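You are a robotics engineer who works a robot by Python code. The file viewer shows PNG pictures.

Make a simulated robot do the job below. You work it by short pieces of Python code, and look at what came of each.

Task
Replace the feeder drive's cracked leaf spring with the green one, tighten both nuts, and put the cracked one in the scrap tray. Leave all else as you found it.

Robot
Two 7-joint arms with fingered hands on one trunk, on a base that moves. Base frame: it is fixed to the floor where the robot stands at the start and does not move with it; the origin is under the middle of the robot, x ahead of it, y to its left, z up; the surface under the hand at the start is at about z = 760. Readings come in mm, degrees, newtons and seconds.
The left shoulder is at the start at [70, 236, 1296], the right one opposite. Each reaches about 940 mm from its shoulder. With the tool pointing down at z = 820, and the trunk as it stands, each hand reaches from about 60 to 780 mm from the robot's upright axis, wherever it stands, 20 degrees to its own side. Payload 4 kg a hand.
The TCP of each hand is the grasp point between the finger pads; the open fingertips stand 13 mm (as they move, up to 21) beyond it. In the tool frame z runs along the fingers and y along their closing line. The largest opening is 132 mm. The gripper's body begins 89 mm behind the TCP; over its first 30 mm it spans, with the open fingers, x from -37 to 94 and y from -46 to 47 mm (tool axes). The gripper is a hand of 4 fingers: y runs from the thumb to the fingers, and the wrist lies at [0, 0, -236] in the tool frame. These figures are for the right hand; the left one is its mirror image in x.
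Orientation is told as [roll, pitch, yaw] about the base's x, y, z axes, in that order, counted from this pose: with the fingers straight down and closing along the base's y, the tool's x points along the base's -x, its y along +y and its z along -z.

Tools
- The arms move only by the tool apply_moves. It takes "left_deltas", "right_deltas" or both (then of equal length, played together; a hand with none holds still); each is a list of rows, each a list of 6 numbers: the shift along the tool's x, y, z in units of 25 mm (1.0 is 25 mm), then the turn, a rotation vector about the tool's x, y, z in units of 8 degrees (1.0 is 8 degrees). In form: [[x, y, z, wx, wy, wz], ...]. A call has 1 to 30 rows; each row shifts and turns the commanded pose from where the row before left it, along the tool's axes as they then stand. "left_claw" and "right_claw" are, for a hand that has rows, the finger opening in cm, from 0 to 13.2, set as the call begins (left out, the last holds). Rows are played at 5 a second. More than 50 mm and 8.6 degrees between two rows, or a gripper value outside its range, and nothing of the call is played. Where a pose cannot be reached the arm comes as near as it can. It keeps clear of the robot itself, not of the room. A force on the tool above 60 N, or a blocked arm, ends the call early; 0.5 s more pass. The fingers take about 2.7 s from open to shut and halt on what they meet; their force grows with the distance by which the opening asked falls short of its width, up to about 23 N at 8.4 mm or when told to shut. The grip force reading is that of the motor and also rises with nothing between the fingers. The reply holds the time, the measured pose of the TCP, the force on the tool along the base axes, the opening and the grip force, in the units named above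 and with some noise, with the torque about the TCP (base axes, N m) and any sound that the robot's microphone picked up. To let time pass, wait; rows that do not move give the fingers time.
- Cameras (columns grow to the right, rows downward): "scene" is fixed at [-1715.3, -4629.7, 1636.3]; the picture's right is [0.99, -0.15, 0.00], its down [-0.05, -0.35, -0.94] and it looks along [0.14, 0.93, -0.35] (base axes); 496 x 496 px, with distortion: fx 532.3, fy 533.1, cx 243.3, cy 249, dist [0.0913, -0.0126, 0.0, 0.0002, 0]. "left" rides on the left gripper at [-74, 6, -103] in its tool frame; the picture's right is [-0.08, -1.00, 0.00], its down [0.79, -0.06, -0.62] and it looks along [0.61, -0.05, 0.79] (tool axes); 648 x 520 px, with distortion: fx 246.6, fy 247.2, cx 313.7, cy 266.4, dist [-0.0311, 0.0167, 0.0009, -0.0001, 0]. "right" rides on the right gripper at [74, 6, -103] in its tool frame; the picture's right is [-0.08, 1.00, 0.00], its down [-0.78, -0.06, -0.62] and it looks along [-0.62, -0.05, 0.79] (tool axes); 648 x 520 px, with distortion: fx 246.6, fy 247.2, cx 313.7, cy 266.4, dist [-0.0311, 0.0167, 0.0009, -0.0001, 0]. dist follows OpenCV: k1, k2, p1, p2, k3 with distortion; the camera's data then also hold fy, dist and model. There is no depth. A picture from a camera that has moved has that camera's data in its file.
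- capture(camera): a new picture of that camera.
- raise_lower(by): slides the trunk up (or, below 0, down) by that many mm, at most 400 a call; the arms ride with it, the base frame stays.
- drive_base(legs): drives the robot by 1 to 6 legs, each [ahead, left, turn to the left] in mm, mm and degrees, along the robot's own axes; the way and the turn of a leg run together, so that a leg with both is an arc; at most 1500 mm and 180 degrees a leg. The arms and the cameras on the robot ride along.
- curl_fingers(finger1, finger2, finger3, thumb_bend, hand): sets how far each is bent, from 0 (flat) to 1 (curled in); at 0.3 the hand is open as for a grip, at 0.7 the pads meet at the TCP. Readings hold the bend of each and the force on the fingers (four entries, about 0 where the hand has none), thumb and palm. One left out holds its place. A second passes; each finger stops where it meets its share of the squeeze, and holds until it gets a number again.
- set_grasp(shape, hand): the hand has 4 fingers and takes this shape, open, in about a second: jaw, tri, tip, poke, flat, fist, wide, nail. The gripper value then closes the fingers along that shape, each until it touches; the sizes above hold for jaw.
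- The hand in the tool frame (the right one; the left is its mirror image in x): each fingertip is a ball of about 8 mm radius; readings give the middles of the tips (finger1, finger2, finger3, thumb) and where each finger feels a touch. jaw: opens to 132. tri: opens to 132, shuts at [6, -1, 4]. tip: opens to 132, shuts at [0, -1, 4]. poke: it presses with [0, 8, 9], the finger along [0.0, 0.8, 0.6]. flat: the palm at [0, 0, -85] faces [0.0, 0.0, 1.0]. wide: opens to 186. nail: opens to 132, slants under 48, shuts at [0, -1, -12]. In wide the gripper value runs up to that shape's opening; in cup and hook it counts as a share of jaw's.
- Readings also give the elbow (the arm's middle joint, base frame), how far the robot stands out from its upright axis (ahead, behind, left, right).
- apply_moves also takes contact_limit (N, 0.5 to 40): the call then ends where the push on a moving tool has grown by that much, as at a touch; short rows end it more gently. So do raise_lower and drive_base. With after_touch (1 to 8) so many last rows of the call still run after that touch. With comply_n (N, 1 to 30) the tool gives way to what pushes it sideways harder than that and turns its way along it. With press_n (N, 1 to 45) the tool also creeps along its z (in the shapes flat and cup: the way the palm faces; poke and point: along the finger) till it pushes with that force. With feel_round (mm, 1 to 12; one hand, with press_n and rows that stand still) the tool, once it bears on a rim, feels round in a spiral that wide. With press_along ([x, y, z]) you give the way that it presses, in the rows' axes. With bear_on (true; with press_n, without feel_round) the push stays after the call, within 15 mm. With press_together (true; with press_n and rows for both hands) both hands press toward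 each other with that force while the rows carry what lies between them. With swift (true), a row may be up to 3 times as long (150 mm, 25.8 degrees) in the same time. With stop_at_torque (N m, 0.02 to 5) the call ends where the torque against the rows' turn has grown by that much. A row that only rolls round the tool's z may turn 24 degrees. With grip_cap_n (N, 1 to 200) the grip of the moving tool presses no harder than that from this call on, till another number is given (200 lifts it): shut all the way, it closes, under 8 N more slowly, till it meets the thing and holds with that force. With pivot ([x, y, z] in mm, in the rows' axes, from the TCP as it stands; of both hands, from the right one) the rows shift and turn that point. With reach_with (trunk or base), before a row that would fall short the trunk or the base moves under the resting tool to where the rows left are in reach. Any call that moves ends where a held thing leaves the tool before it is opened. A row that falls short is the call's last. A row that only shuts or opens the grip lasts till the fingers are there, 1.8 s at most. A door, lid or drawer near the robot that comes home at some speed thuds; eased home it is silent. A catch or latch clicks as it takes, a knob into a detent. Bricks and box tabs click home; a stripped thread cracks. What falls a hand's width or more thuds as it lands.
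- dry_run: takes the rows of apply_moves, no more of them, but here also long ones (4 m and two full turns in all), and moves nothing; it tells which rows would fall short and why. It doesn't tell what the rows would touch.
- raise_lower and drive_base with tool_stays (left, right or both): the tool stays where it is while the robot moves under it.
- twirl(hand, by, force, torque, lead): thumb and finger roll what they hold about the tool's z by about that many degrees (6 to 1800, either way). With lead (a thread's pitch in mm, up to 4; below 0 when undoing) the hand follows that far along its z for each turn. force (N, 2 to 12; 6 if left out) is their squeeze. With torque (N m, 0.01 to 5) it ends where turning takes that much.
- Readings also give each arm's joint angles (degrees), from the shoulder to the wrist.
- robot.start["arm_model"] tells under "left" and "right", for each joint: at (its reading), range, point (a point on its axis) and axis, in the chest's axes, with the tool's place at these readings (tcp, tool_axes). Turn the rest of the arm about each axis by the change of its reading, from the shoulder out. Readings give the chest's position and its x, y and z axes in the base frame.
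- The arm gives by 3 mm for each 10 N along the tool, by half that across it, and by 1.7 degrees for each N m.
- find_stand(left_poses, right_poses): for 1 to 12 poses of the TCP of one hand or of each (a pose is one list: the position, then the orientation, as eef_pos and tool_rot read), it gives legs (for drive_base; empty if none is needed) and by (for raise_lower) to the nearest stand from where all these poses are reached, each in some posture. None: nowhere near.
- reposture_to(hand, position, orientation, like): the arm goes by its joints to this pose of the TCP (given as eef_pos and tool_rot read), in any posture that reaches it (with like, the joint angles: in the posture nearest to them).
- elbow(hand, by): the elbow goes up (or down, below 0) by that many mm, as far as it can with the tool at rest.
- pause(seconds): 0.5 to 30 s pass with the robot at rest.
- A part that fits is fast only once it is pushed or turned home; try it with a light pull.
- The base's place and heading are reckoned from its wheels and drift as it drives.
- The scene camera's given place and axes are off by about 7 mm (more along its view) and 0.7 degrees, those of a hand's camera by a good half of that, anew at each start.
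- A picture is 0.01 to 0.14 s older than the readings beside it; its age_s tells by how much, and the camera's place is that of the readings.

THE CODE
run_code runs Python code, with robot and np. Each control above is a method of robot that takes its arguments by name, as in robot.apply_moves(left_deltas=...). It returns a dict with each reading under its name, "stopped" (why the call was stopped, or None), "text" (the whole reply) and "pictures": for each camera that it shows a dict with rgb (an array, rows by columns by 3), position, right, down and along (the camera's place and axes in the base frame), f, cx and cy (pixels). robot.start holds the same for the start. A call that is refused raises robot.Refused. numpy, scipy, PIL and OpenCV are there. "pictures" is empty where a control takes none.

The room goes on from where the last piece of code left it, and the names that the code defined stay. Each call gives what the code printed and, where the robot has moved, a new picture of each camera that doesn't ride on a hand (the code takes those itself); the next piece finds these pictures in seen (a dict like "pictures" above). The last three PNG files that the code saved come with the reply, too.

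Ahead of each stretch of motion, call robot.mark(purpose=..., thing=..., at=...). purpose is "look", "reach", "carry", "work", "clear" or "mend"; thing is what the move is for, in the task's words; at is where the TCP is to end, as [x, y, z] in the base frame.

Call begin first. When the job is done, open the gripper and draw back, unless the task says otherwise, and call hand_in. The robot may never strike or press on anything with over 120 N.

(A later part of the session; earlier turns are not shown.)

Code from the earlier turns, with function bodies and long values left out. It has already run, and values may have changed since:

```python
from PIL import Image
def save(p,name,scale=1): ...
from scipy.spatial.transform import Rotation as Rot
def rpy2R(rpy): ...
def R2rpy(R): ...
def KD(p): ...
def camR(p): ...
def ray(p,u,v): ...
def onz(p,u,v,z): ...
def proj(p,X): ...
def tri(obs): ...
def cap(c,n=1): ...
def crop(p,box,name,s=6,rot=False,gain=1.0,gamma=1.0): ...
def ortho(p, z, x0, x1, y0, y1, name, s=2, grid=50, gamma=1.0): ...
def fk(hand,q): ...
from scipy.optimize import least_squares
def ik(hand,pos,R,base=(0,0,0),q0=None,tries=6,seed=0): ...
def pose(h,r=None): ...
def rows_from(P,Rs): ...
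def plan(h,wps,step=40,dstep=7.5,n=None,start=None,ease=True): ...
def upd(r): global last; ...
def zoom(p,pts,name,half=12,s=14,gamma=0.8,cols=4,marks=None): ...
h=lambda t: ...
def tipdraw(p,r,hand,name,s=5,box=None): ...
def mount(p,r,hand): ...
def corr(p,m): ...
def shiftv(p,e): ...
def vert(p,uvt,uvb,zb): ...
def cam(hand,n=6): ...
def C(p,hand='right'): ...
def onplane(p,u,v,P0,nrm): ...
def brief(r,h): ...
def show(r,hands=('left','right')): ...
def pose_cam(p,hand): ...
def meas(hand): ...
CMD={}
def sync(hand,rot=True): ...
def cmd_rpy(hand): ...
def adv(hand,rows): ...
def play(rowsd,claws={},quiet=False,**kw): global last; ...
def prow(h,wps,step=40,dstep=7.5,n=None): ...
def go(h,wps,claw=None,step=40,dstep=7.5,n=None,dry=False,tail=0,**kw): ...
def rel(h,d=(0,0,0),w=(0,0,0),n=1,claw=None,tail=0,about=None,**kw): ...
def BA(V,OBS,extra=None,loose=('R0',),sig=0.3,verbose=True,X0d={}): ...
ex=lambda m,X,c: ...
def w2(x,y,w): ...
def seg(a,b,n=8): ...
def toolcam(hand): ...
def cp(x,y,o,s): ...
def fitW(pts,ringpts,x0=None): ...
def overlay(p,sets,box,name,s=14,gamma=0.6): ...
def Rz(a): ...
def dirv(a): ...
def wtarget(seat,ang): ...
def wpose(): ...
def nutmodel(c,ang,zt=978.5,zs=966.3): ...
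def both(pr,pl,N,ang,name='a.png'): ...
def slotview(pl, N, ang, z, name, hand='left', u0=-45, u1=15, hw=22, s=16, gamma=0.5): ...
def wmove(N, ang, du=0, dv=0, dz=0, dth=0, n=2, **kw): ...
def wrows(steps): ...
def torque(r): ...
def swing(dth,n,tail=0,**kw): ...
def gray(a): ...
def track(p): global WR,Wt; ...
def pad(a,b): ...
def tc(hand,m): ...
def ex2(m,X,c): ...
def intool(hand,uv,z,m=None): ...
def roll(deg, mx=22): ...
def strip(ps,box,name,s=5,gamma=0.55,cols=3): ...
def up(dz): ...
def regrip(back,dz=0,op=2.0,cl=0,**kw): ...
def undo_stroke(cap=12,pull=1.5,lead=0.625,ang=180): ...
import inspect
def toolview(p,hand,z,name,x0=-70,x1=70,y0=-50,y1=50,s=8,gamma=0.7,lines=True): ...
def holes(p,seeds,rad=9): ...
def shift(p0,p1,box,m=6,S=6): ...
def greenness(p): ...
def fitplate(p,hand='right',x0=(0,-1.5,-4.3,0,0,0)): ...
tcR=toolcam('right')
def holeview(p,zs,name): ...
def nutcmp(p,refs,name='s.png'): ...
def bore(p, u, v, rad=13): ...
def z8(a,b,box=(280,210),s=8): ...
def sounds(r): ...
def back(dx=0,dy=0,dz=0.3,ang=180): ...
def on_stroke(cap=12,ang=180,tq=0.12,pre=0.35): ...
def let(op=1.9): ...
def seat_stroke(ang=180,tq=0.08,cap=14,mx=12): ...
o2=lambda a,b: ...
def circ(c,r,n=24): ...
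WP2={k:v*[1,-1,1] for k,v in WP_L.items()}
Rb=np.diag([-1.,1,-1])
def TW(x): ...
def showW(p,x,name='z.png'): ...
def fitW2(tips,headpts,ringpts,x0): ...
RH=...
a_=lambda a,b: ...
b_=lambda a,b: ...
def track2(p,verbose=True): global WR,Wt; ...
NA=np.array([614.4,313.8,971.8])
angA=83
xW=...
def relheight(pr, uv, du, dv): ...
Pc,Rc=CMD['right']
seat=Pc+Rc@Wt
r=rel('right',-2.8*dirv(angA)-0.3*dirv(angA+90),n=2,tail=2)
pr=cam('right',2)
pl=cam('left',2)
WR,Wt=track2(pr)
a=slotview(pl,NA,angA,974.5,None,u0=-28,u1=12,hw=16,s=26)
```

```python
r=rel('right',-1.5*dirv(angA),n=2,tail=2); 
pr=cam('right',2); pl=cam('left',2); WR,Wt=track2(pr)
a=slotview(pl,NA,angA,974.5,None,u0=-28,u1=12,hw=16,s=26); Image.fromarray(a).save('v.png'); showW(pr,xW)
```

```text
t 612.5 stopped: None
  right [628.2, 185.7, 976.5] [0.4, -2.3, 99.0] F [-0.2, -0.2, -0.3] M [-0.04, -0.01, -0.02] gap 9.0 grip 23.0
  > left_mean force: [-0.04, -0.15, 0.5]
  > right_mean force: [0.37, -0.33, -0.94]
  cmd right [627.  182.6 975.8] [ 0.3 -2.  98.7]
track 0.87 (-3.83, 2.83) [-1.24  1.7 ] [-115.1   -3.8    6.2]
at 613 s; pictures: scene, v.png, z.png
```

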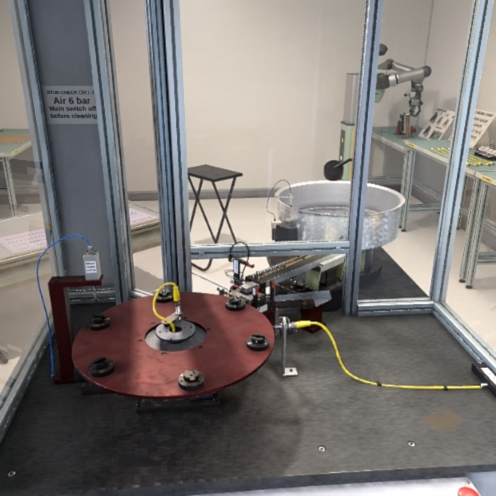

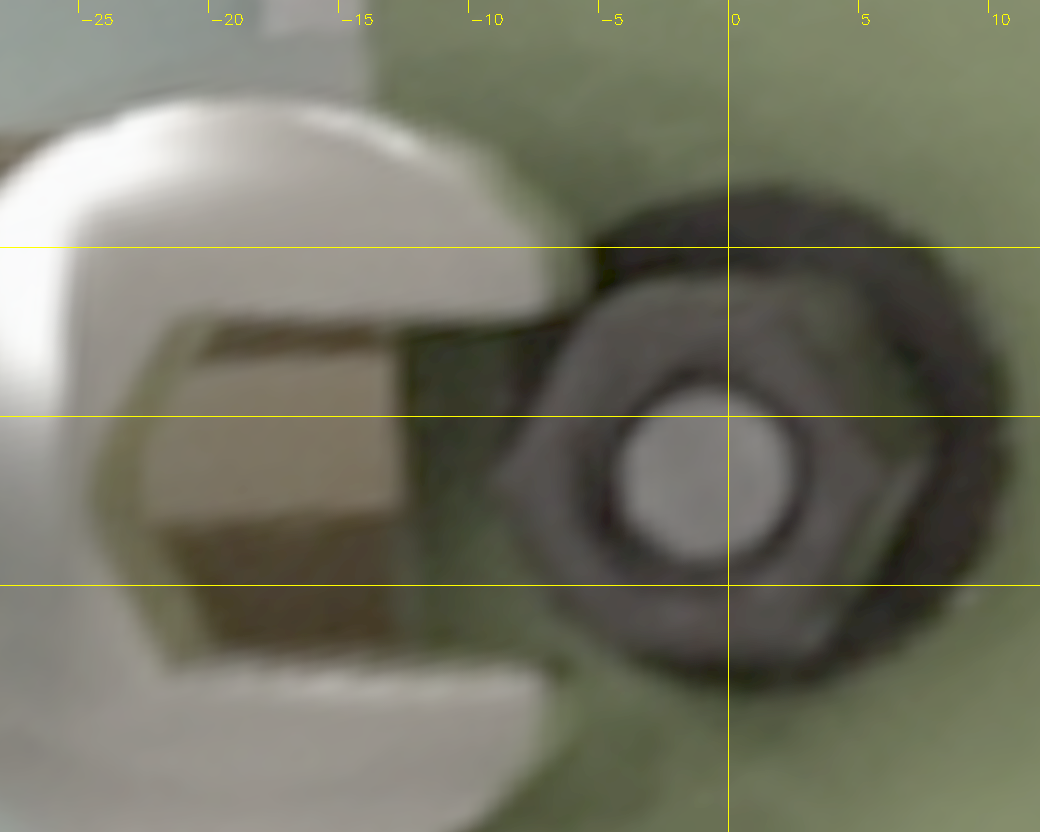

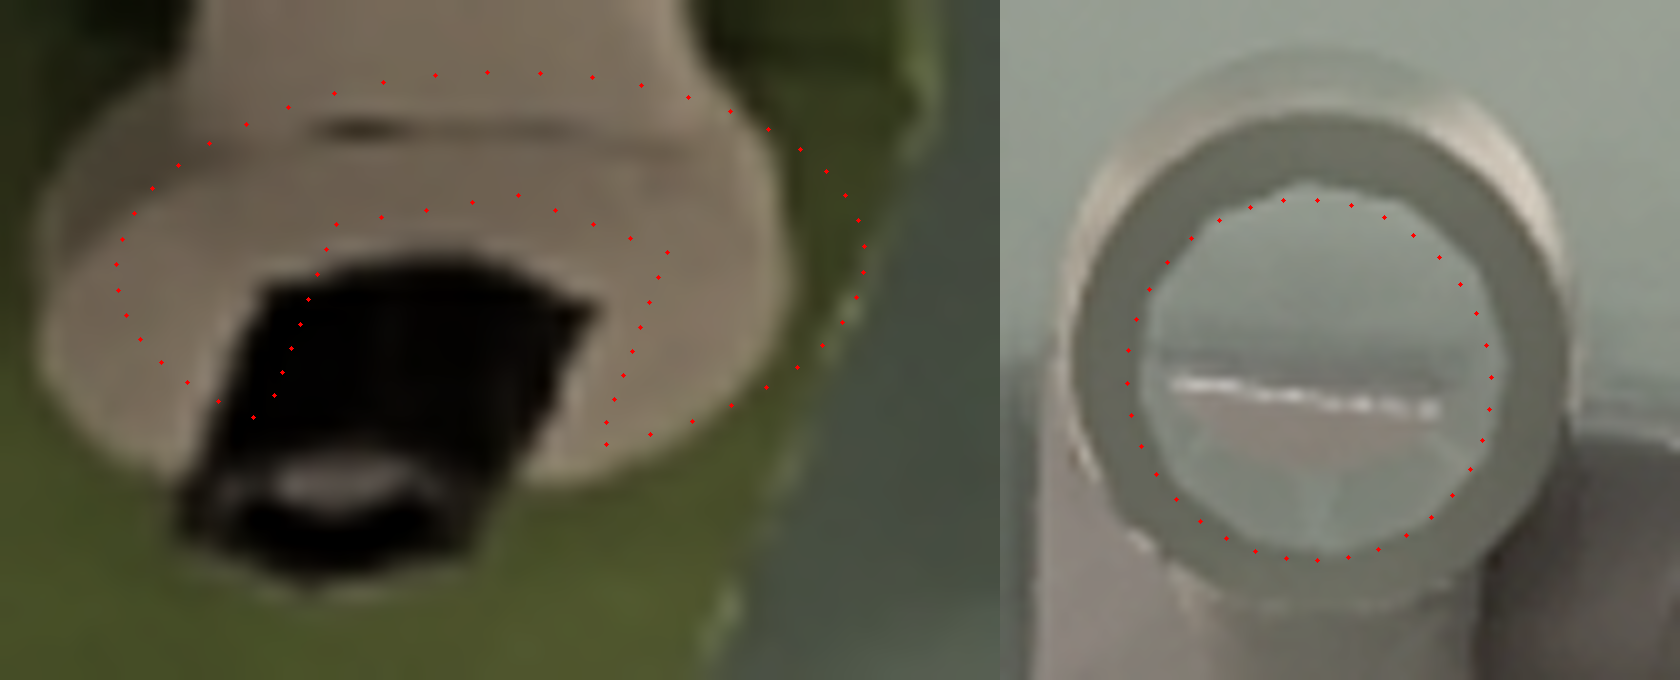

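```python
def svpx(pl,N,ang,a,b,z=974.5,u0=-28,hw=16,s=26):
    return proj(C(pl,'left'),N*[1,1,0]+(u0+a/s)*dirv(ang)+(hw-b/s)*dirv(ang+90)+[0,0,z])[0]
def solve(pl,pr,N,ang,throat,vtop,vbot,stud,studR,z=974.5):
    cl=C(pl,'left'); S=onz(cl,*svpx(pl,N,ang,*stud,z),975.5); dz=4
    for i in range(6):
        zw=975.5-dz+2.75
        T=onz(cl,*svpx(pl,N,ang,throat,(vtop+vbot)/2,z),zw); seat=T+7.6*dirv(ang)
        du=(S-seat)@dirv(ang); dv=(S-seat)@dirv(ang+90); dz,dv2=relheight(pr,studR,du,dv)
    wd=np.linalg.norm(onz(cl,*svpx(pl,N,ang,400,vtop,z),zw)-onz(cl,*svpx(pl,N,ang,400,vbot,z),zw))
    print('du %.2f dv %.2f (right cam %+.2f) stud top over mid plane %.2f width %.2f'%(du,dv,dv2,dz,wd)); return du,dv,dz
xW=fitW2({'cb':a_(262,288),'ca':a_(602,303),'th':a_(448,250)},[a_(40,345),a_(790,280),a_(480,128),a_(170,190)],[b_(1140,362),b_(1320,182),b_(1505,365),b_(1320,552),b_(1190,495),b_(1450,495)],xW)
WR,Wt=TW(xW); WR0,Wt0=WR.copy(),Wt.copy(); WREF=pr; HB=(299,352,343,372)
du,dv,dz=solve(pl,pr,NA,angA,88,318,688,(706,473),a_(340,470))
Rw,Pw=wpose(); print(Pw.round(1),Rot.from_matrix(Rw).as_euler('xyz',degrees=True).round(1))
```

```text
[-114.88   -3.26    6.04   -0.3     0.7   -15.41] [ 0.4 -0.5 -0.2  1.3  0.2  0.5 -0.8 -0.3 -0.1  0.1  0.1 -0.8  0.3 -0.1
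  0.2 -1.1  0.4 -0.6]
du 14.98 dv 0.71 (right cam -0.36) stud top over mid plane 0.05 width 13.89
[612.9 298.6 975.7] [ 0.7 -1.4 83.7]
at 613 s; pictures: none, as the robot has not moved
```

```python
r=rel('right',0.6*dirv(angA+90)+[0,0,-0.8],1.3*dirv(angA+105),n=2,tail=2); 
pr=cam('right',2); pl=cam('left',2); WR,Wt=track2(pr)
a=slotview(pl,NA,angA,974.5,None,u0=-28,u1=12,hw=16,s=26); Image.fromarray(a).save('v.png'); showW(pr,xW)
```

```text
t 613.4 stopped: None
  right [627.7, 186.1, 976.6] [0.5, -1.0, 99.1] F [0.2, -0.3, -0.9] M [-0.03, 0.04, 0.03] gap 9.0 grip 23.1
  > left_mean force: [0.43, 0.03, 0.19]
  > right_mean force: [0.45, -0.06, -1.06]
  cmd right [626.4 182.7 975. ] [ 0.3 -0.7 98.7]
track 0.99 (0.17, -0.17) [ 0.08 -0.08] [-114.9   -3.1    6.2]
at 613 s; pictures: scene, v.png, z.png
```

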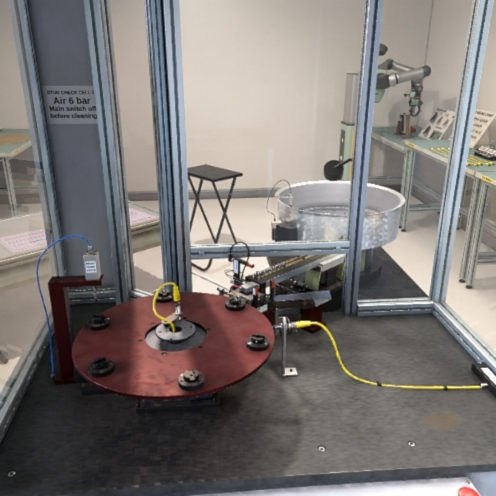

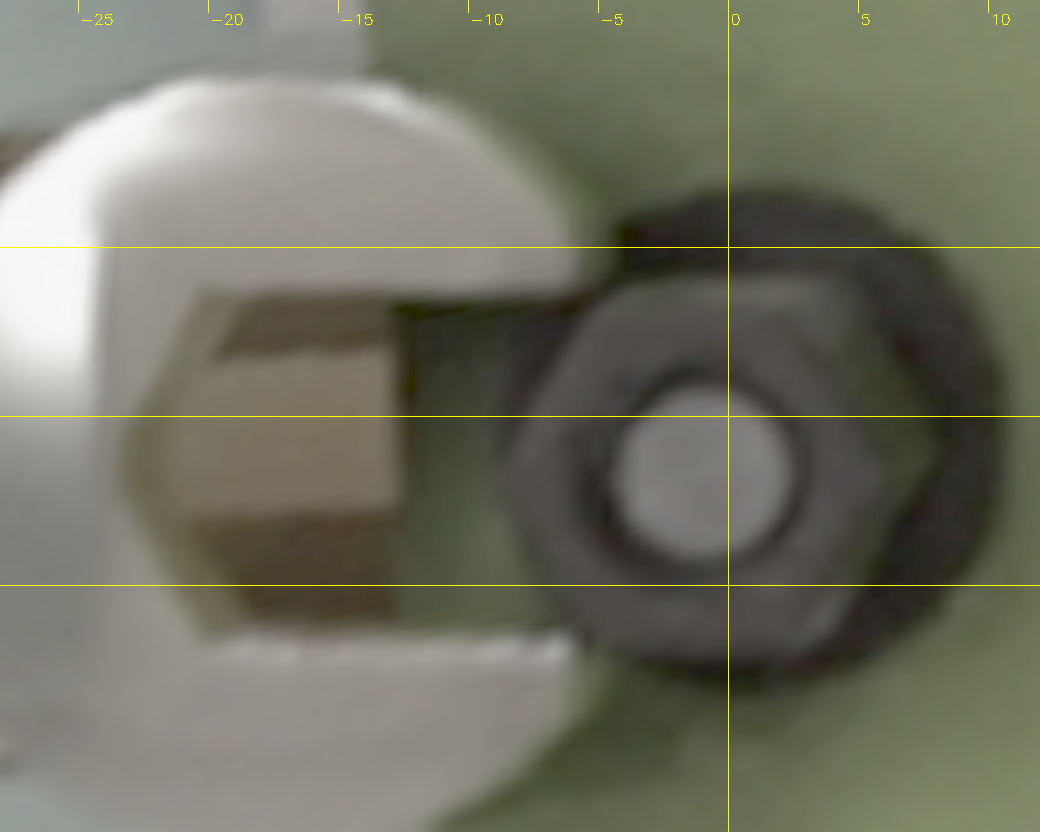

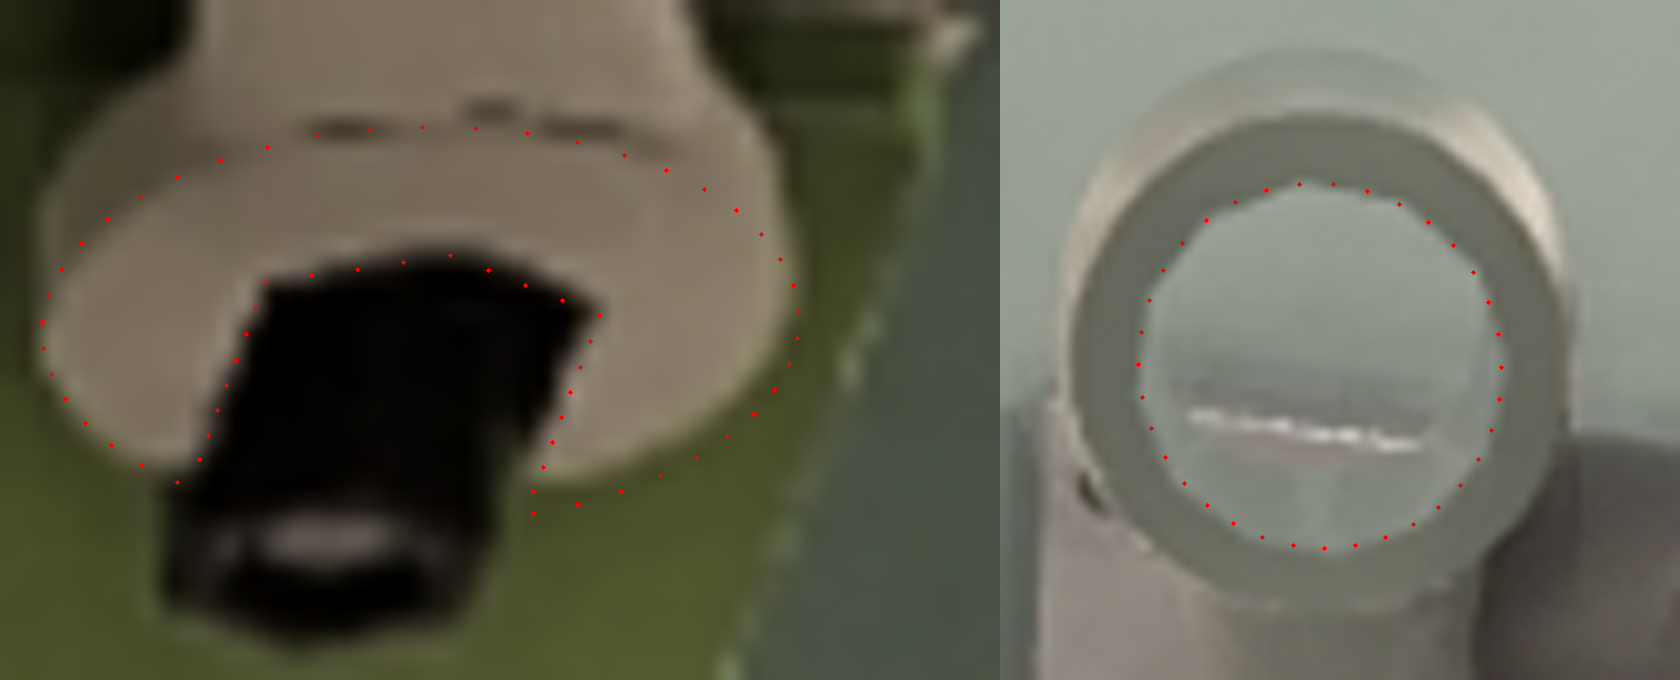

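```python
exec(inspect.getsource(fitW).split('def ')[0]) if False else None
def fitW3(tips,headpts,ringpts,x0,sr=10):
    c=tcR
    def f(x):
        R_,t_=TW(x); res=[]
        for k,uv in tips.items(): res+=list((proj(c,R_@WP2[k]+t_)[0]-uv)/.5)
        rc=R_@WP2['ring']+t_
        for uv in ringpts: res.append((np.linalg.norm(onplane(c,*uv,rc,R_[:,2])-rc)-7.55)/.25)
        hc=R_@WP2['hc']+t_
        for uv in headpts: res.append((np.linalg.norm(onplane(c,*uv,hc,R_[:,2])-hc)-RH)/.4)
        g=R_@(WP2['ring']*[1,1,0]+36*np.array([np.cos(np.radians(15.)),np.sin(np.radians(15.)),0]))+t_
        res.append((g[2]-4.3)/0.6); res.append(x[3]/sr)
        return res
    s=least_squares(f,x0); print(s.x.round(2),np.round(s.fun,1)); return s.x
x3=fitW3({'cb':a_(264,288),'ca':a_(602,303),'th':a_(450,247),'tb':a_(195,468),'ta':a_(530,474)},[a_(42,345),a_(790,275),a_(480,124),a_(170,190),a_(720,410),a_(90,440)],[b_(1140,362),b_(1320,182),b_(1505,365),b_(1320,552),b_(1190,495),b_(1450,495)],xW)
showW(pr,x3)
du,dv,dz=solve(pl,pr,NA,angA,122,293,658,(703,473),a_(328,533))
```

```text
[-114.81   -3.51    6.2    -3.98   -0.12  -15.39] [ 0.  -0.2 -0.5 -0.4 -0.2  0.1  0.3  0.   0.1  0.5 -0.7 -0.4 -0.3  0.
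 -0.2 -0.7 -0.1 -0.2 -0.8 -0.  -0.6 -0.4  0.2 -0.4]
du 14.64 dv 0.11 (right cam -0.57) stud top over mid plane 2.86 width 13.96
at 613 s; pictures: z.png
```

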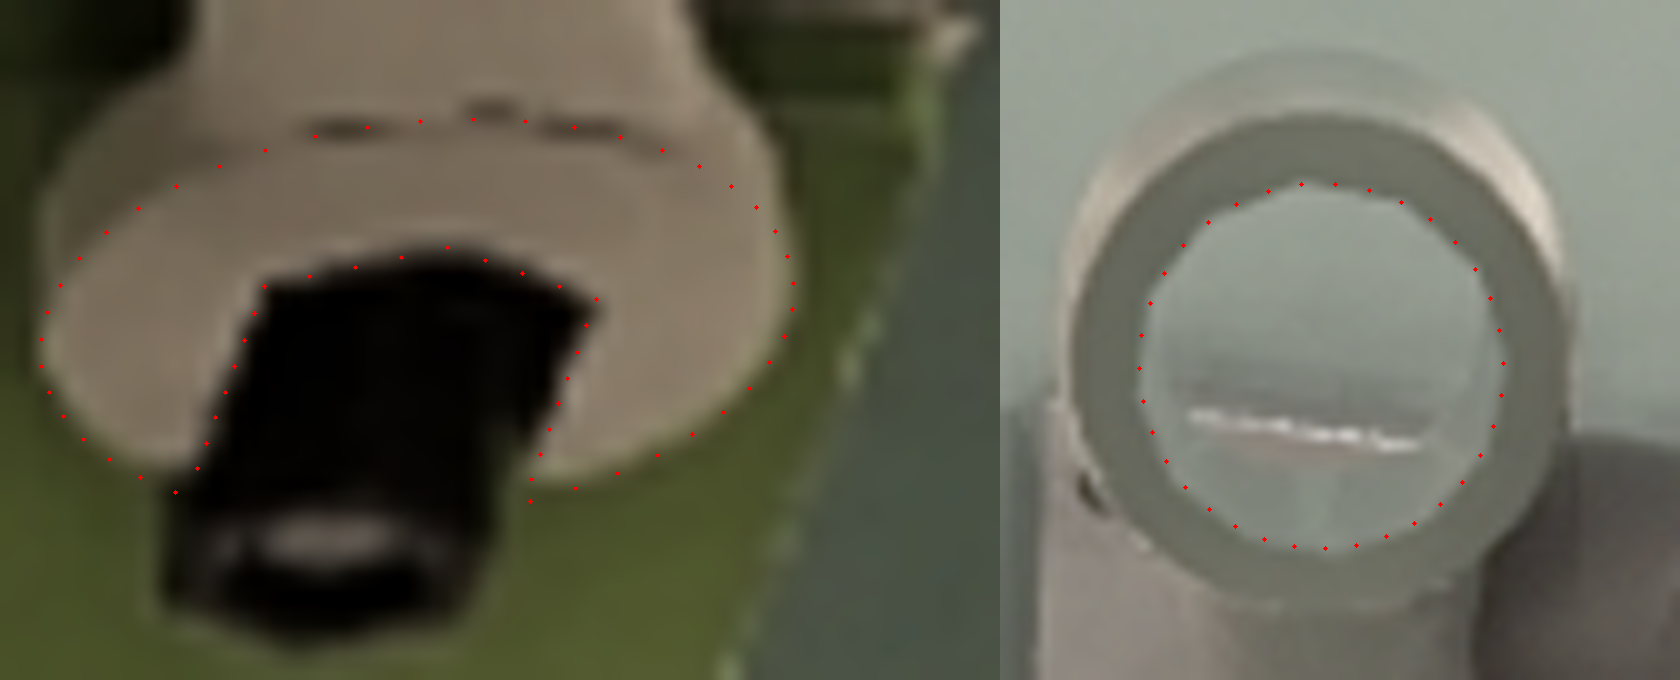

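```python
xW=x3; WR,Wt=TW(xW); WR0,Wt0=WR.copy(),Wt.copy(); WREF=pr
Rw,Pw=wpose(); e_=Rot.from_matrix(Rw).as_euler('xyz',degrees=True); print(Pw.round(1),e_.round(1))
wv=(Rot.from_matrix(Rz(84.3)@Rw.T)).as_rotvec(degrees=True); print(wv)
Pc,Rc=CMD['right']
r=rel('right',0.3*dirv(angA+90)-0.4*dirv(angA)+[0,0,-0.5],wv,n=2,about=Pc+Rc@Wt,tail=2)
pr=cam('right',2); pl=cam('left',2); WR,Wt=track2(pr)
a=slotview(pl,NA,angA,974.5,None,u0=-28,u1=12,hw=16,s=26); Image.fromarray(a).save('v.png'); showW(pr,xW)
```

```text
[612.6 299.5 972.7] [-3.3 -1.  83.7]
[-0.63773787  3.38941564  0.60959609]
t 614.3 stopped: None
  right [628.9, 186.8, 977.3] [3.8, -1.0, 99.5] F [0.2, 0.0, -0.6] M [-0.03, -0.03, -0.03] gap 9.0 grip 22.8
  > left_mean force: [-0.1, 0.06, 0.02]
  > right_mean force: [0.2, -0.04, -0.4]
  cmd right [627.5 182.5 974.9] [ 3.7 -0.6 99.3]
track 0.99 (-0.33, -0.33) [0.17 0.14] [-114.8   -3.8    6.5]
at 614 s; pictures: scene, v.png, z.png
```

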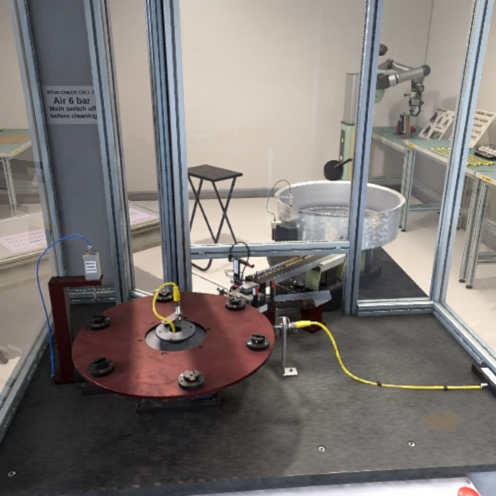

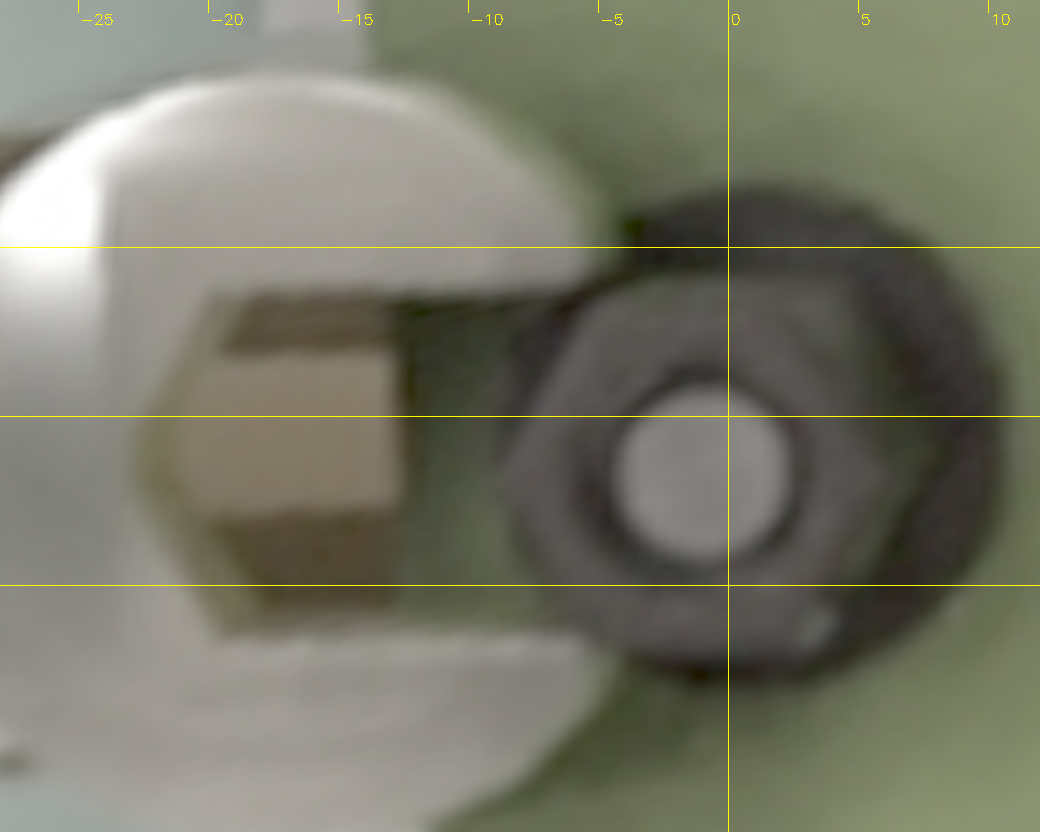

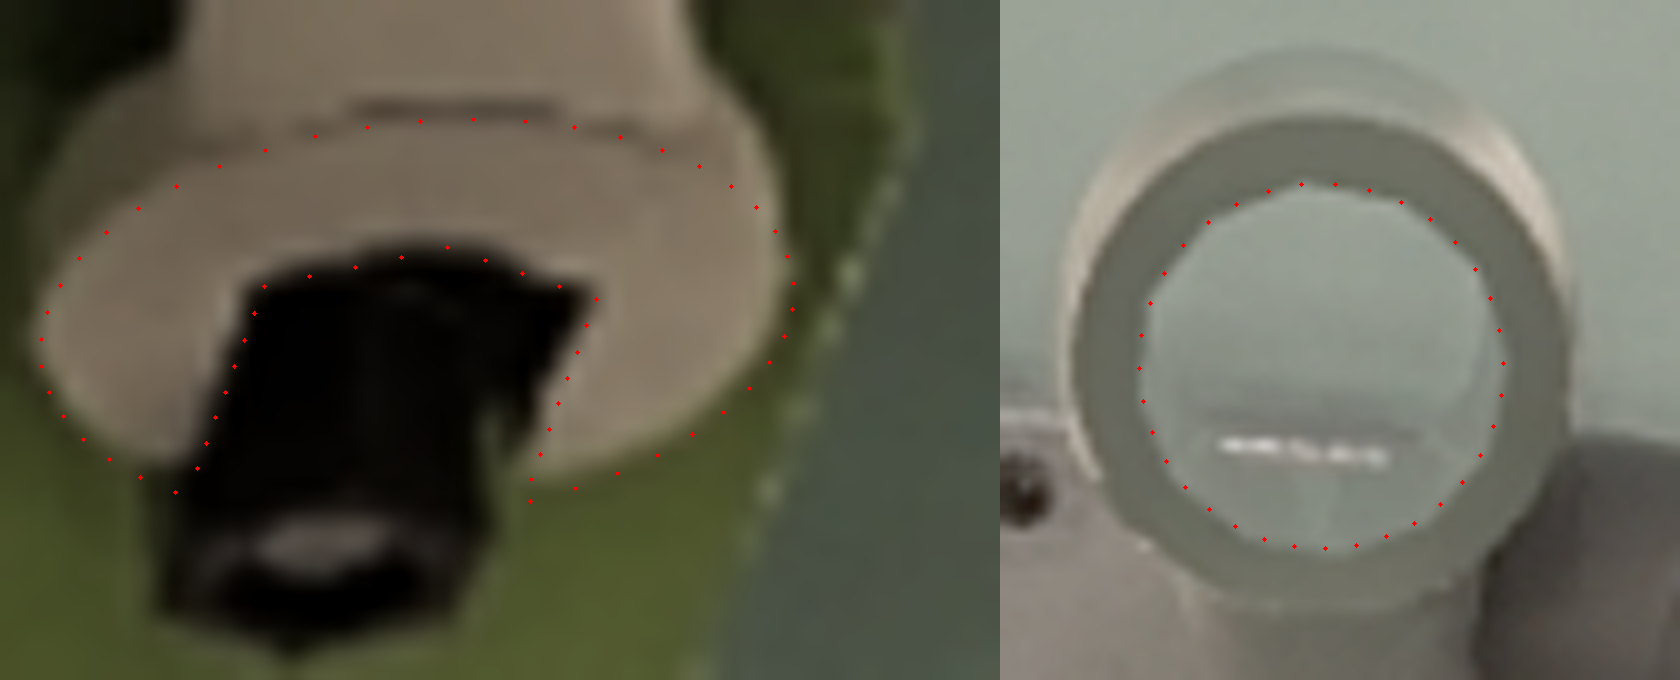

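```python
r=rel('right',13.6*dirv(84.3)+0.1*dirv(angA+90),n=7,tail=1,contact_limit=4)
pr=cam('right',2); pl=cam('left',2); WR,Wt=track2(pr)
a=slotview(pl,NA,angA,974.5,None,u0=-28,u1=12,hw=16,s=26); Image.fromarray(a).save('v.png')
```

```text
t 616.1 stopped: None
  right [629.6, 199.6, 975.4] [3.7, -1.0, 99.5] F [0.0, -0.8, 0.1] M [-0.04, -0.01, -0.07] gap 8.7 grip 23.2
  cmd right [628.8 196.1 974.9] [ 3.7 -0.6 99.3]
track 0.93 (-0.5, 0.0) [0.01 0.21] [-114.8   -3.9    6.2]
at 616 s; pictures: scene, v.png
```

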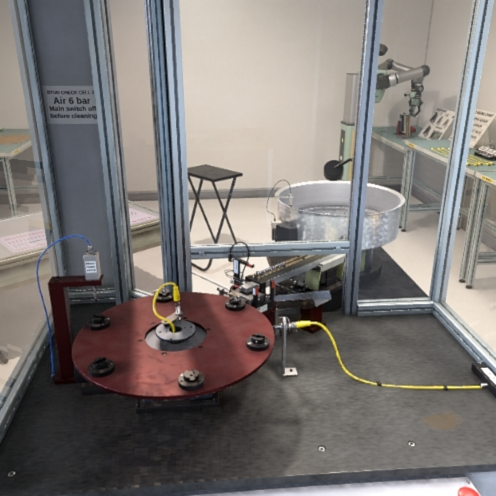

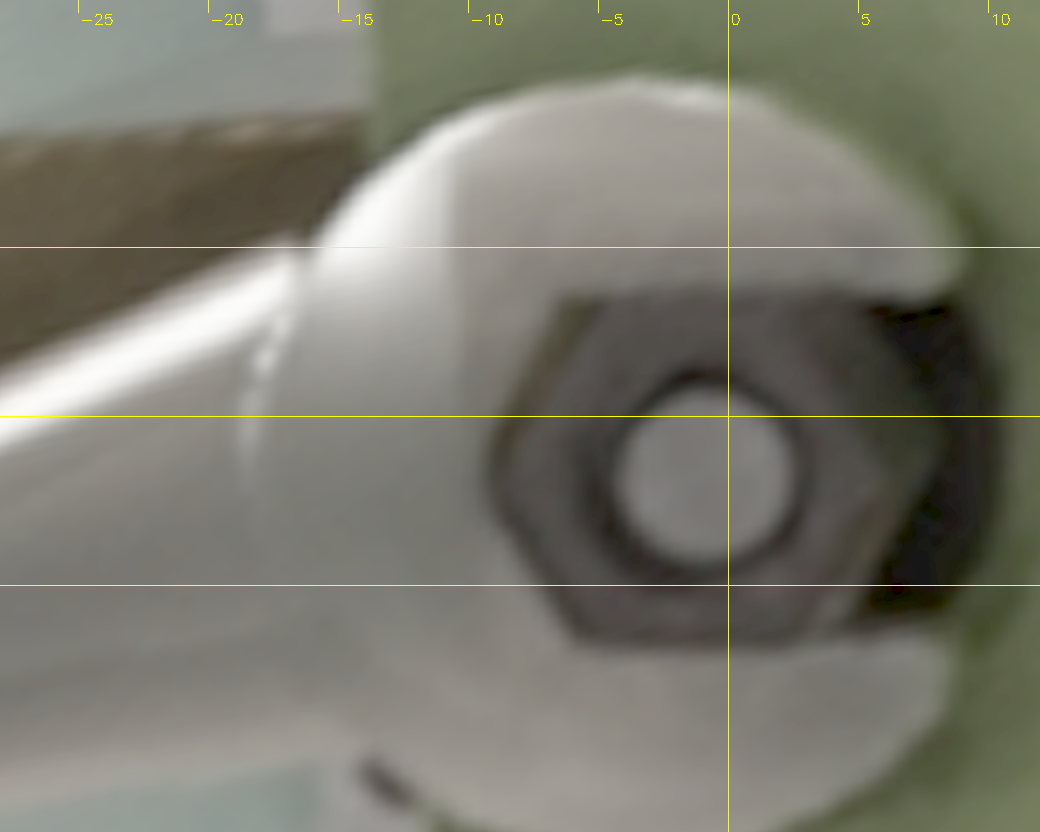

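```python
def tstep(d,n):
    Pc,Rc=CMD['right']; r=rel('right',(0,0,0),(0,0,d),n=n,about=PIV,tail=3,quiet=True)
    p=cam('right',1); WR_,Wt_=track2(p,False); yaw_in=np.degrees(np.arctan2((Rb@WR_)[1,0],(Rb@WR_)[0,0]))
    print('t',r['time_s'],'hand yaw',r['right_tool_rot'][2],'in hand',round(yaw_in,1),Wt_.round(1),'torque,radial,vert',torque(r),'Mz',r['right_moment'][2],'ff',r['right_finger forces'],r['stopped'],sounds(r)); return r,p
Pc,Rc=CMD['right']; PIV=Pc+Rc@Wt+0.8*dirv(84.3)
for i in range(3):
    r,pr=tstep(-10,3)
    if abs(torque(r)[0])>0.7 or r['stopped']: break
pl=cam('left',2); a=slotview(pl,NA,angA,974.5,None,u0=-24,u1=16,hw=20,s=22); Image.fromarray(a).save('v.png')
```

```text
t 617.4 hand yaw 89.5 in hand -15.5 [-114.8   -3.8    5.9] torque,radial,vert (0.15, -1.9, -0.9) Mz -0.03 ff [7.4, 7.4, 7.0, 0.0, 23.2, 0.0] None []
t 618.7 hand yaw 79.7 in hand -15.7 [-114.8   -4.2    6.2] torque,radial,vert (0.18, -3.4, -0.7) Mz -0.09 ff [8.0, 7.2, 5.9, 0.0, 23.4, 0.0] None []
t 620.2 hand yaw 69.8 in hand -15.5 [-114.8   -3.6    6.7] torque,radial,vert (0.21, -4.1, -0.8) Mz -0.05 ff [7.6, 7.2, 6.1, 0.0, 23.5, 0.0] None []
at 620 s; pictures: scene, v.png
```

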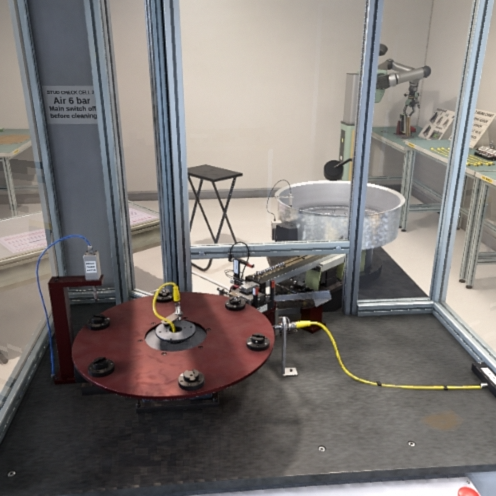

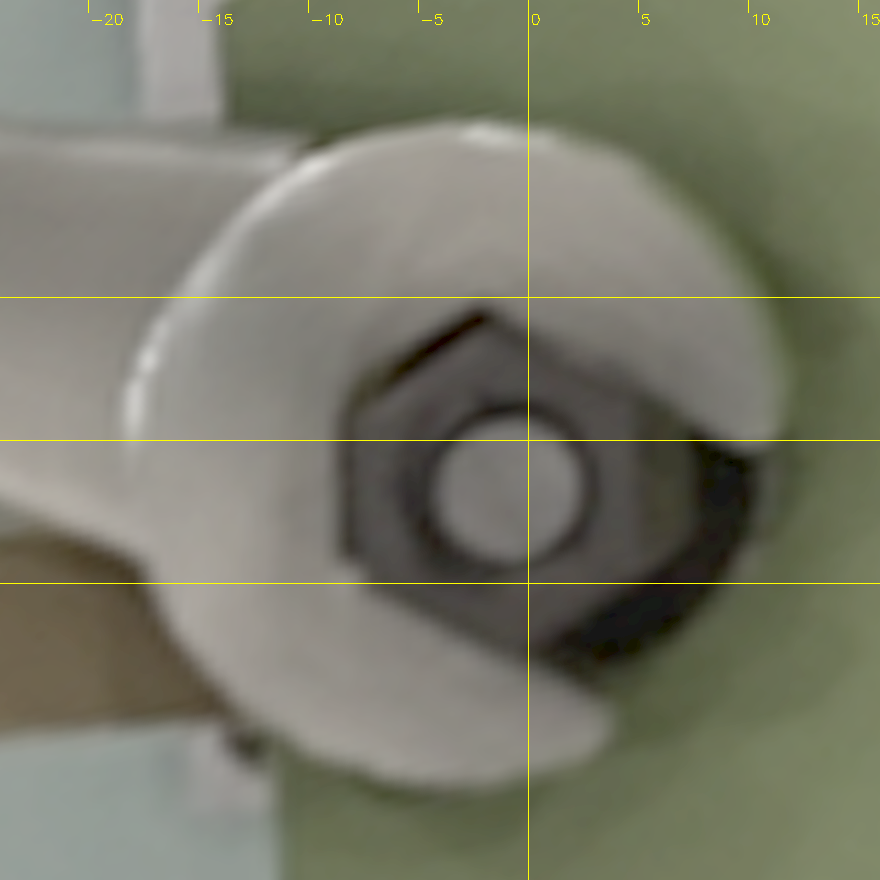

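```python
def tstep(d,n,dr=0,**kw):
    global PIV
    Pc,Rc=CMD['right']; t=(PIV-Pc)*[1,1,0]; t/=np.linalg.norm(t)
    r=rel('right',dr*t,(0,0,d),n=n,about=PIV,tail=2,quiet=True,**kw); PIV=PIV+dr*t
    p=cam('right',1); WR_,Wt_=track2(p,False); yaw_in=np.degrees(np.arctan2((Rb@WR_)[1,0],(Rb@WR_)[0,0]))
    print('t',r['time_s'],'hand yaw',r['right_tool_rot'][2],'in hand',round(yaw_in,1),Wt_.round(1),'torque,radial,vert',torque(r),'Mz',r['right_moment'][2],'ff',r['right_finger forces'],r['stopped'],sounds(r)); return r,p
for i in range(2):
    r,pr=tstep(-11,4,dr=1.2,contact_limit=8)
    if abs(torque(r)[0])>0.7 or r['stopped']: break
pl=cam('left',2); a=slotview(pl,NA,angA,974.5,None,u0=-24,u1=16,hw=20,s=22); Image.fromarray(a).save('v.png'); print(r['right_joint angles'])
```

```text
t 621.7 hand yaw 58.5 in hand -15.0 [-114.8   -2.7    6. ] torque,radial,vert (0.29, -0.7, -0.2) Mz -0.06 ff [7.2, 7.4, 5.6, 0.0, 23.1, 0.0] None []
t 623.2 hand yaw 47.5 in hand -14.6 [-114.9   -1.9    6.1] torque,radial,vert (0.46, 0.3, -0.3) Mz 0.02 ff [6.8, 7.4, 5.9, 0.1, 23.5, 0.0] None []
[104.0, 6.9, -105.8, 108.6, -68.9, 10.2, 54.3]
at 623 s; pictures: scene, v.png
```

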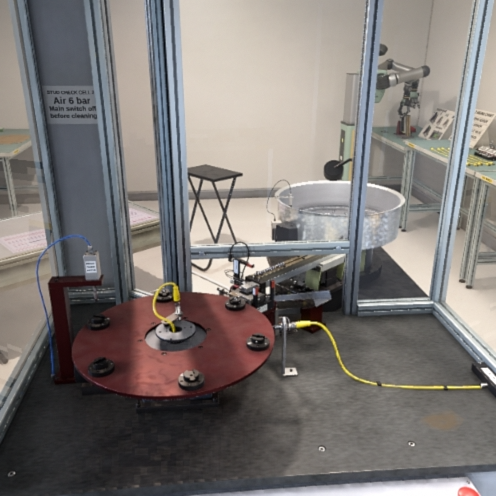

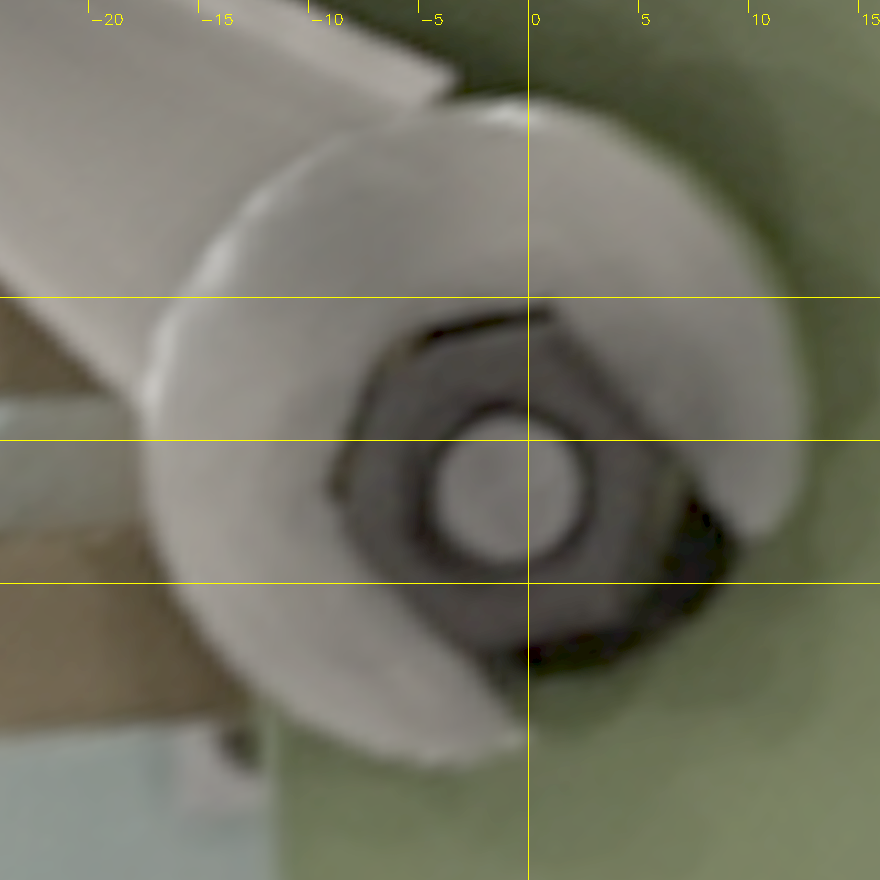

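```python
for i in range(2):
    r,pr=tstep(-5,2,dr=0.3)
    if abs(torque(r)[0])>0.75 or r['stopped']: break
pl=cam('left',2); a=slotview(pl,NA,angA,974.5,None,u0=-24,u1=16,hw=20,s=22); Image.fromarray(a).save('v.png'); print(r['right_joint angles'])
```

```text
t 624.1 hand yaw 42.7 in hand -15.0 [-114.8   -2.8    6.2] torque,radial,vert (0.36, 1.5, -0.7) Mz -0.04 ff [7.3, 7.2, 5.5, 0.1, 23.8, 0.1] None []
t 625.1 hand yaw 37.5 in hand -14.5 [-114.9   -1.7    5.8] torque,radial,vert (0.5, 0.4, -0.4) Mz 0.01 ff [6.6, 7.3, 6.5, 0.0, 23.6, 0.0] None []
[102.6, 5.2, -103.8, 109.1, -70.1, 8.6, 66.5]
at 625 s; pictures: scene, v.png
```

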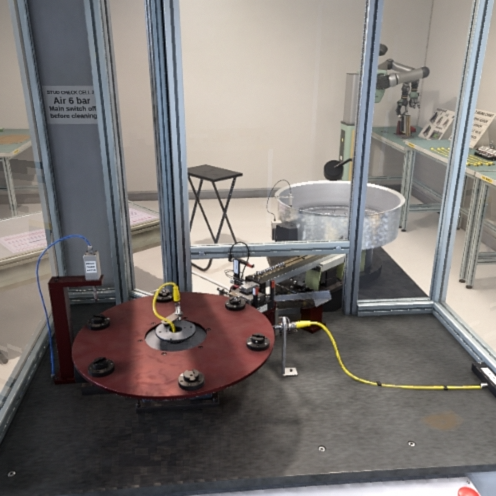

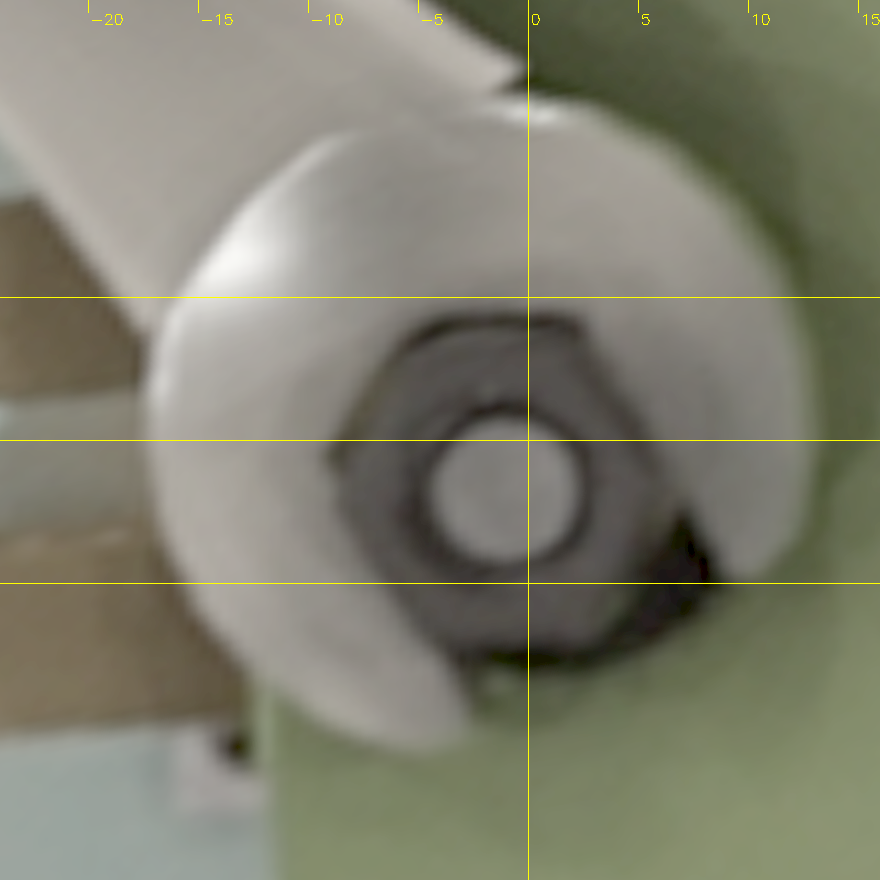

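```python
pr=cam('right',2); pl=cam('left',2); save(pr,'r.png',2); save(pl,'l.png',2)
names=[k for k,v in globals().items() if isinstance(v,dict) and 'rgb' in v and 'position' in v]
for k in names:
    p=globals()[k]; uv=proj(p,[[800,115,950]])[0]; dd_=(np.array([800,115,950])-p['position'])@np.array(p['along'])
    if dd_>0 and 60<uv[0]<590 and 40<uv[1]<430: print(k,np.round(p['position']),uv.round())
```

```text
pR0 [ 333.   76. 1247.] [350. 353.]
pS0 [-1715. -4630.  1636.] [437. 126.]
pR1 [ 458.  264. 1246.] [247. 319.]
pR24 [ 428.  124. 1107.] [106. 368.]
pL1 [ 597.  354. 1128.] [ 69. 300.]
pR25 [ 428.  124. 1105.] [106. 369.]
cc [ 596.  352. 1129.] [ 72. 300.]
pR26 [ 450.  172. 1078.] [ 88. 392.]
pL2 [ 597.  354. 1128.] [ 69. 301.]
pL3 [ 597.  354. 1128.] [ 69. 301.]
pR27 [ 466.  170. 1076.] [ 68. 386.]
pL4 [ 597.  354. 1128.] [ 69. 301.]
pL5 [ 597.  354. 1128.] [ 69. 301.]
REF [ 428.  124. 1105.] [106. 369.]
pL8 [ 621.  466. 1088.] [451. 412.]
pa [ 613.  429. 1071.] [461. 412.]
pb [ 614.  428. 1054.] [468. 429.]
pc [ 589.  380. 1084.] [391. 407.]
REFSTUD [ 568.  445. 1086.] [268. 428.]
pR34 [ 416.   28. 1111.] [166. 388.]
pL11 [ 614.  429. 1091.] [454. 395.]
pl [ 599.  352. 1130.] [ 73. 299.]
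tcL [ -75.    8. -102.] [282. 272.]
cl [ 596.  349. 1128.] [ 75. 301.]
at 625 s; pictures: r.png, l.png
```

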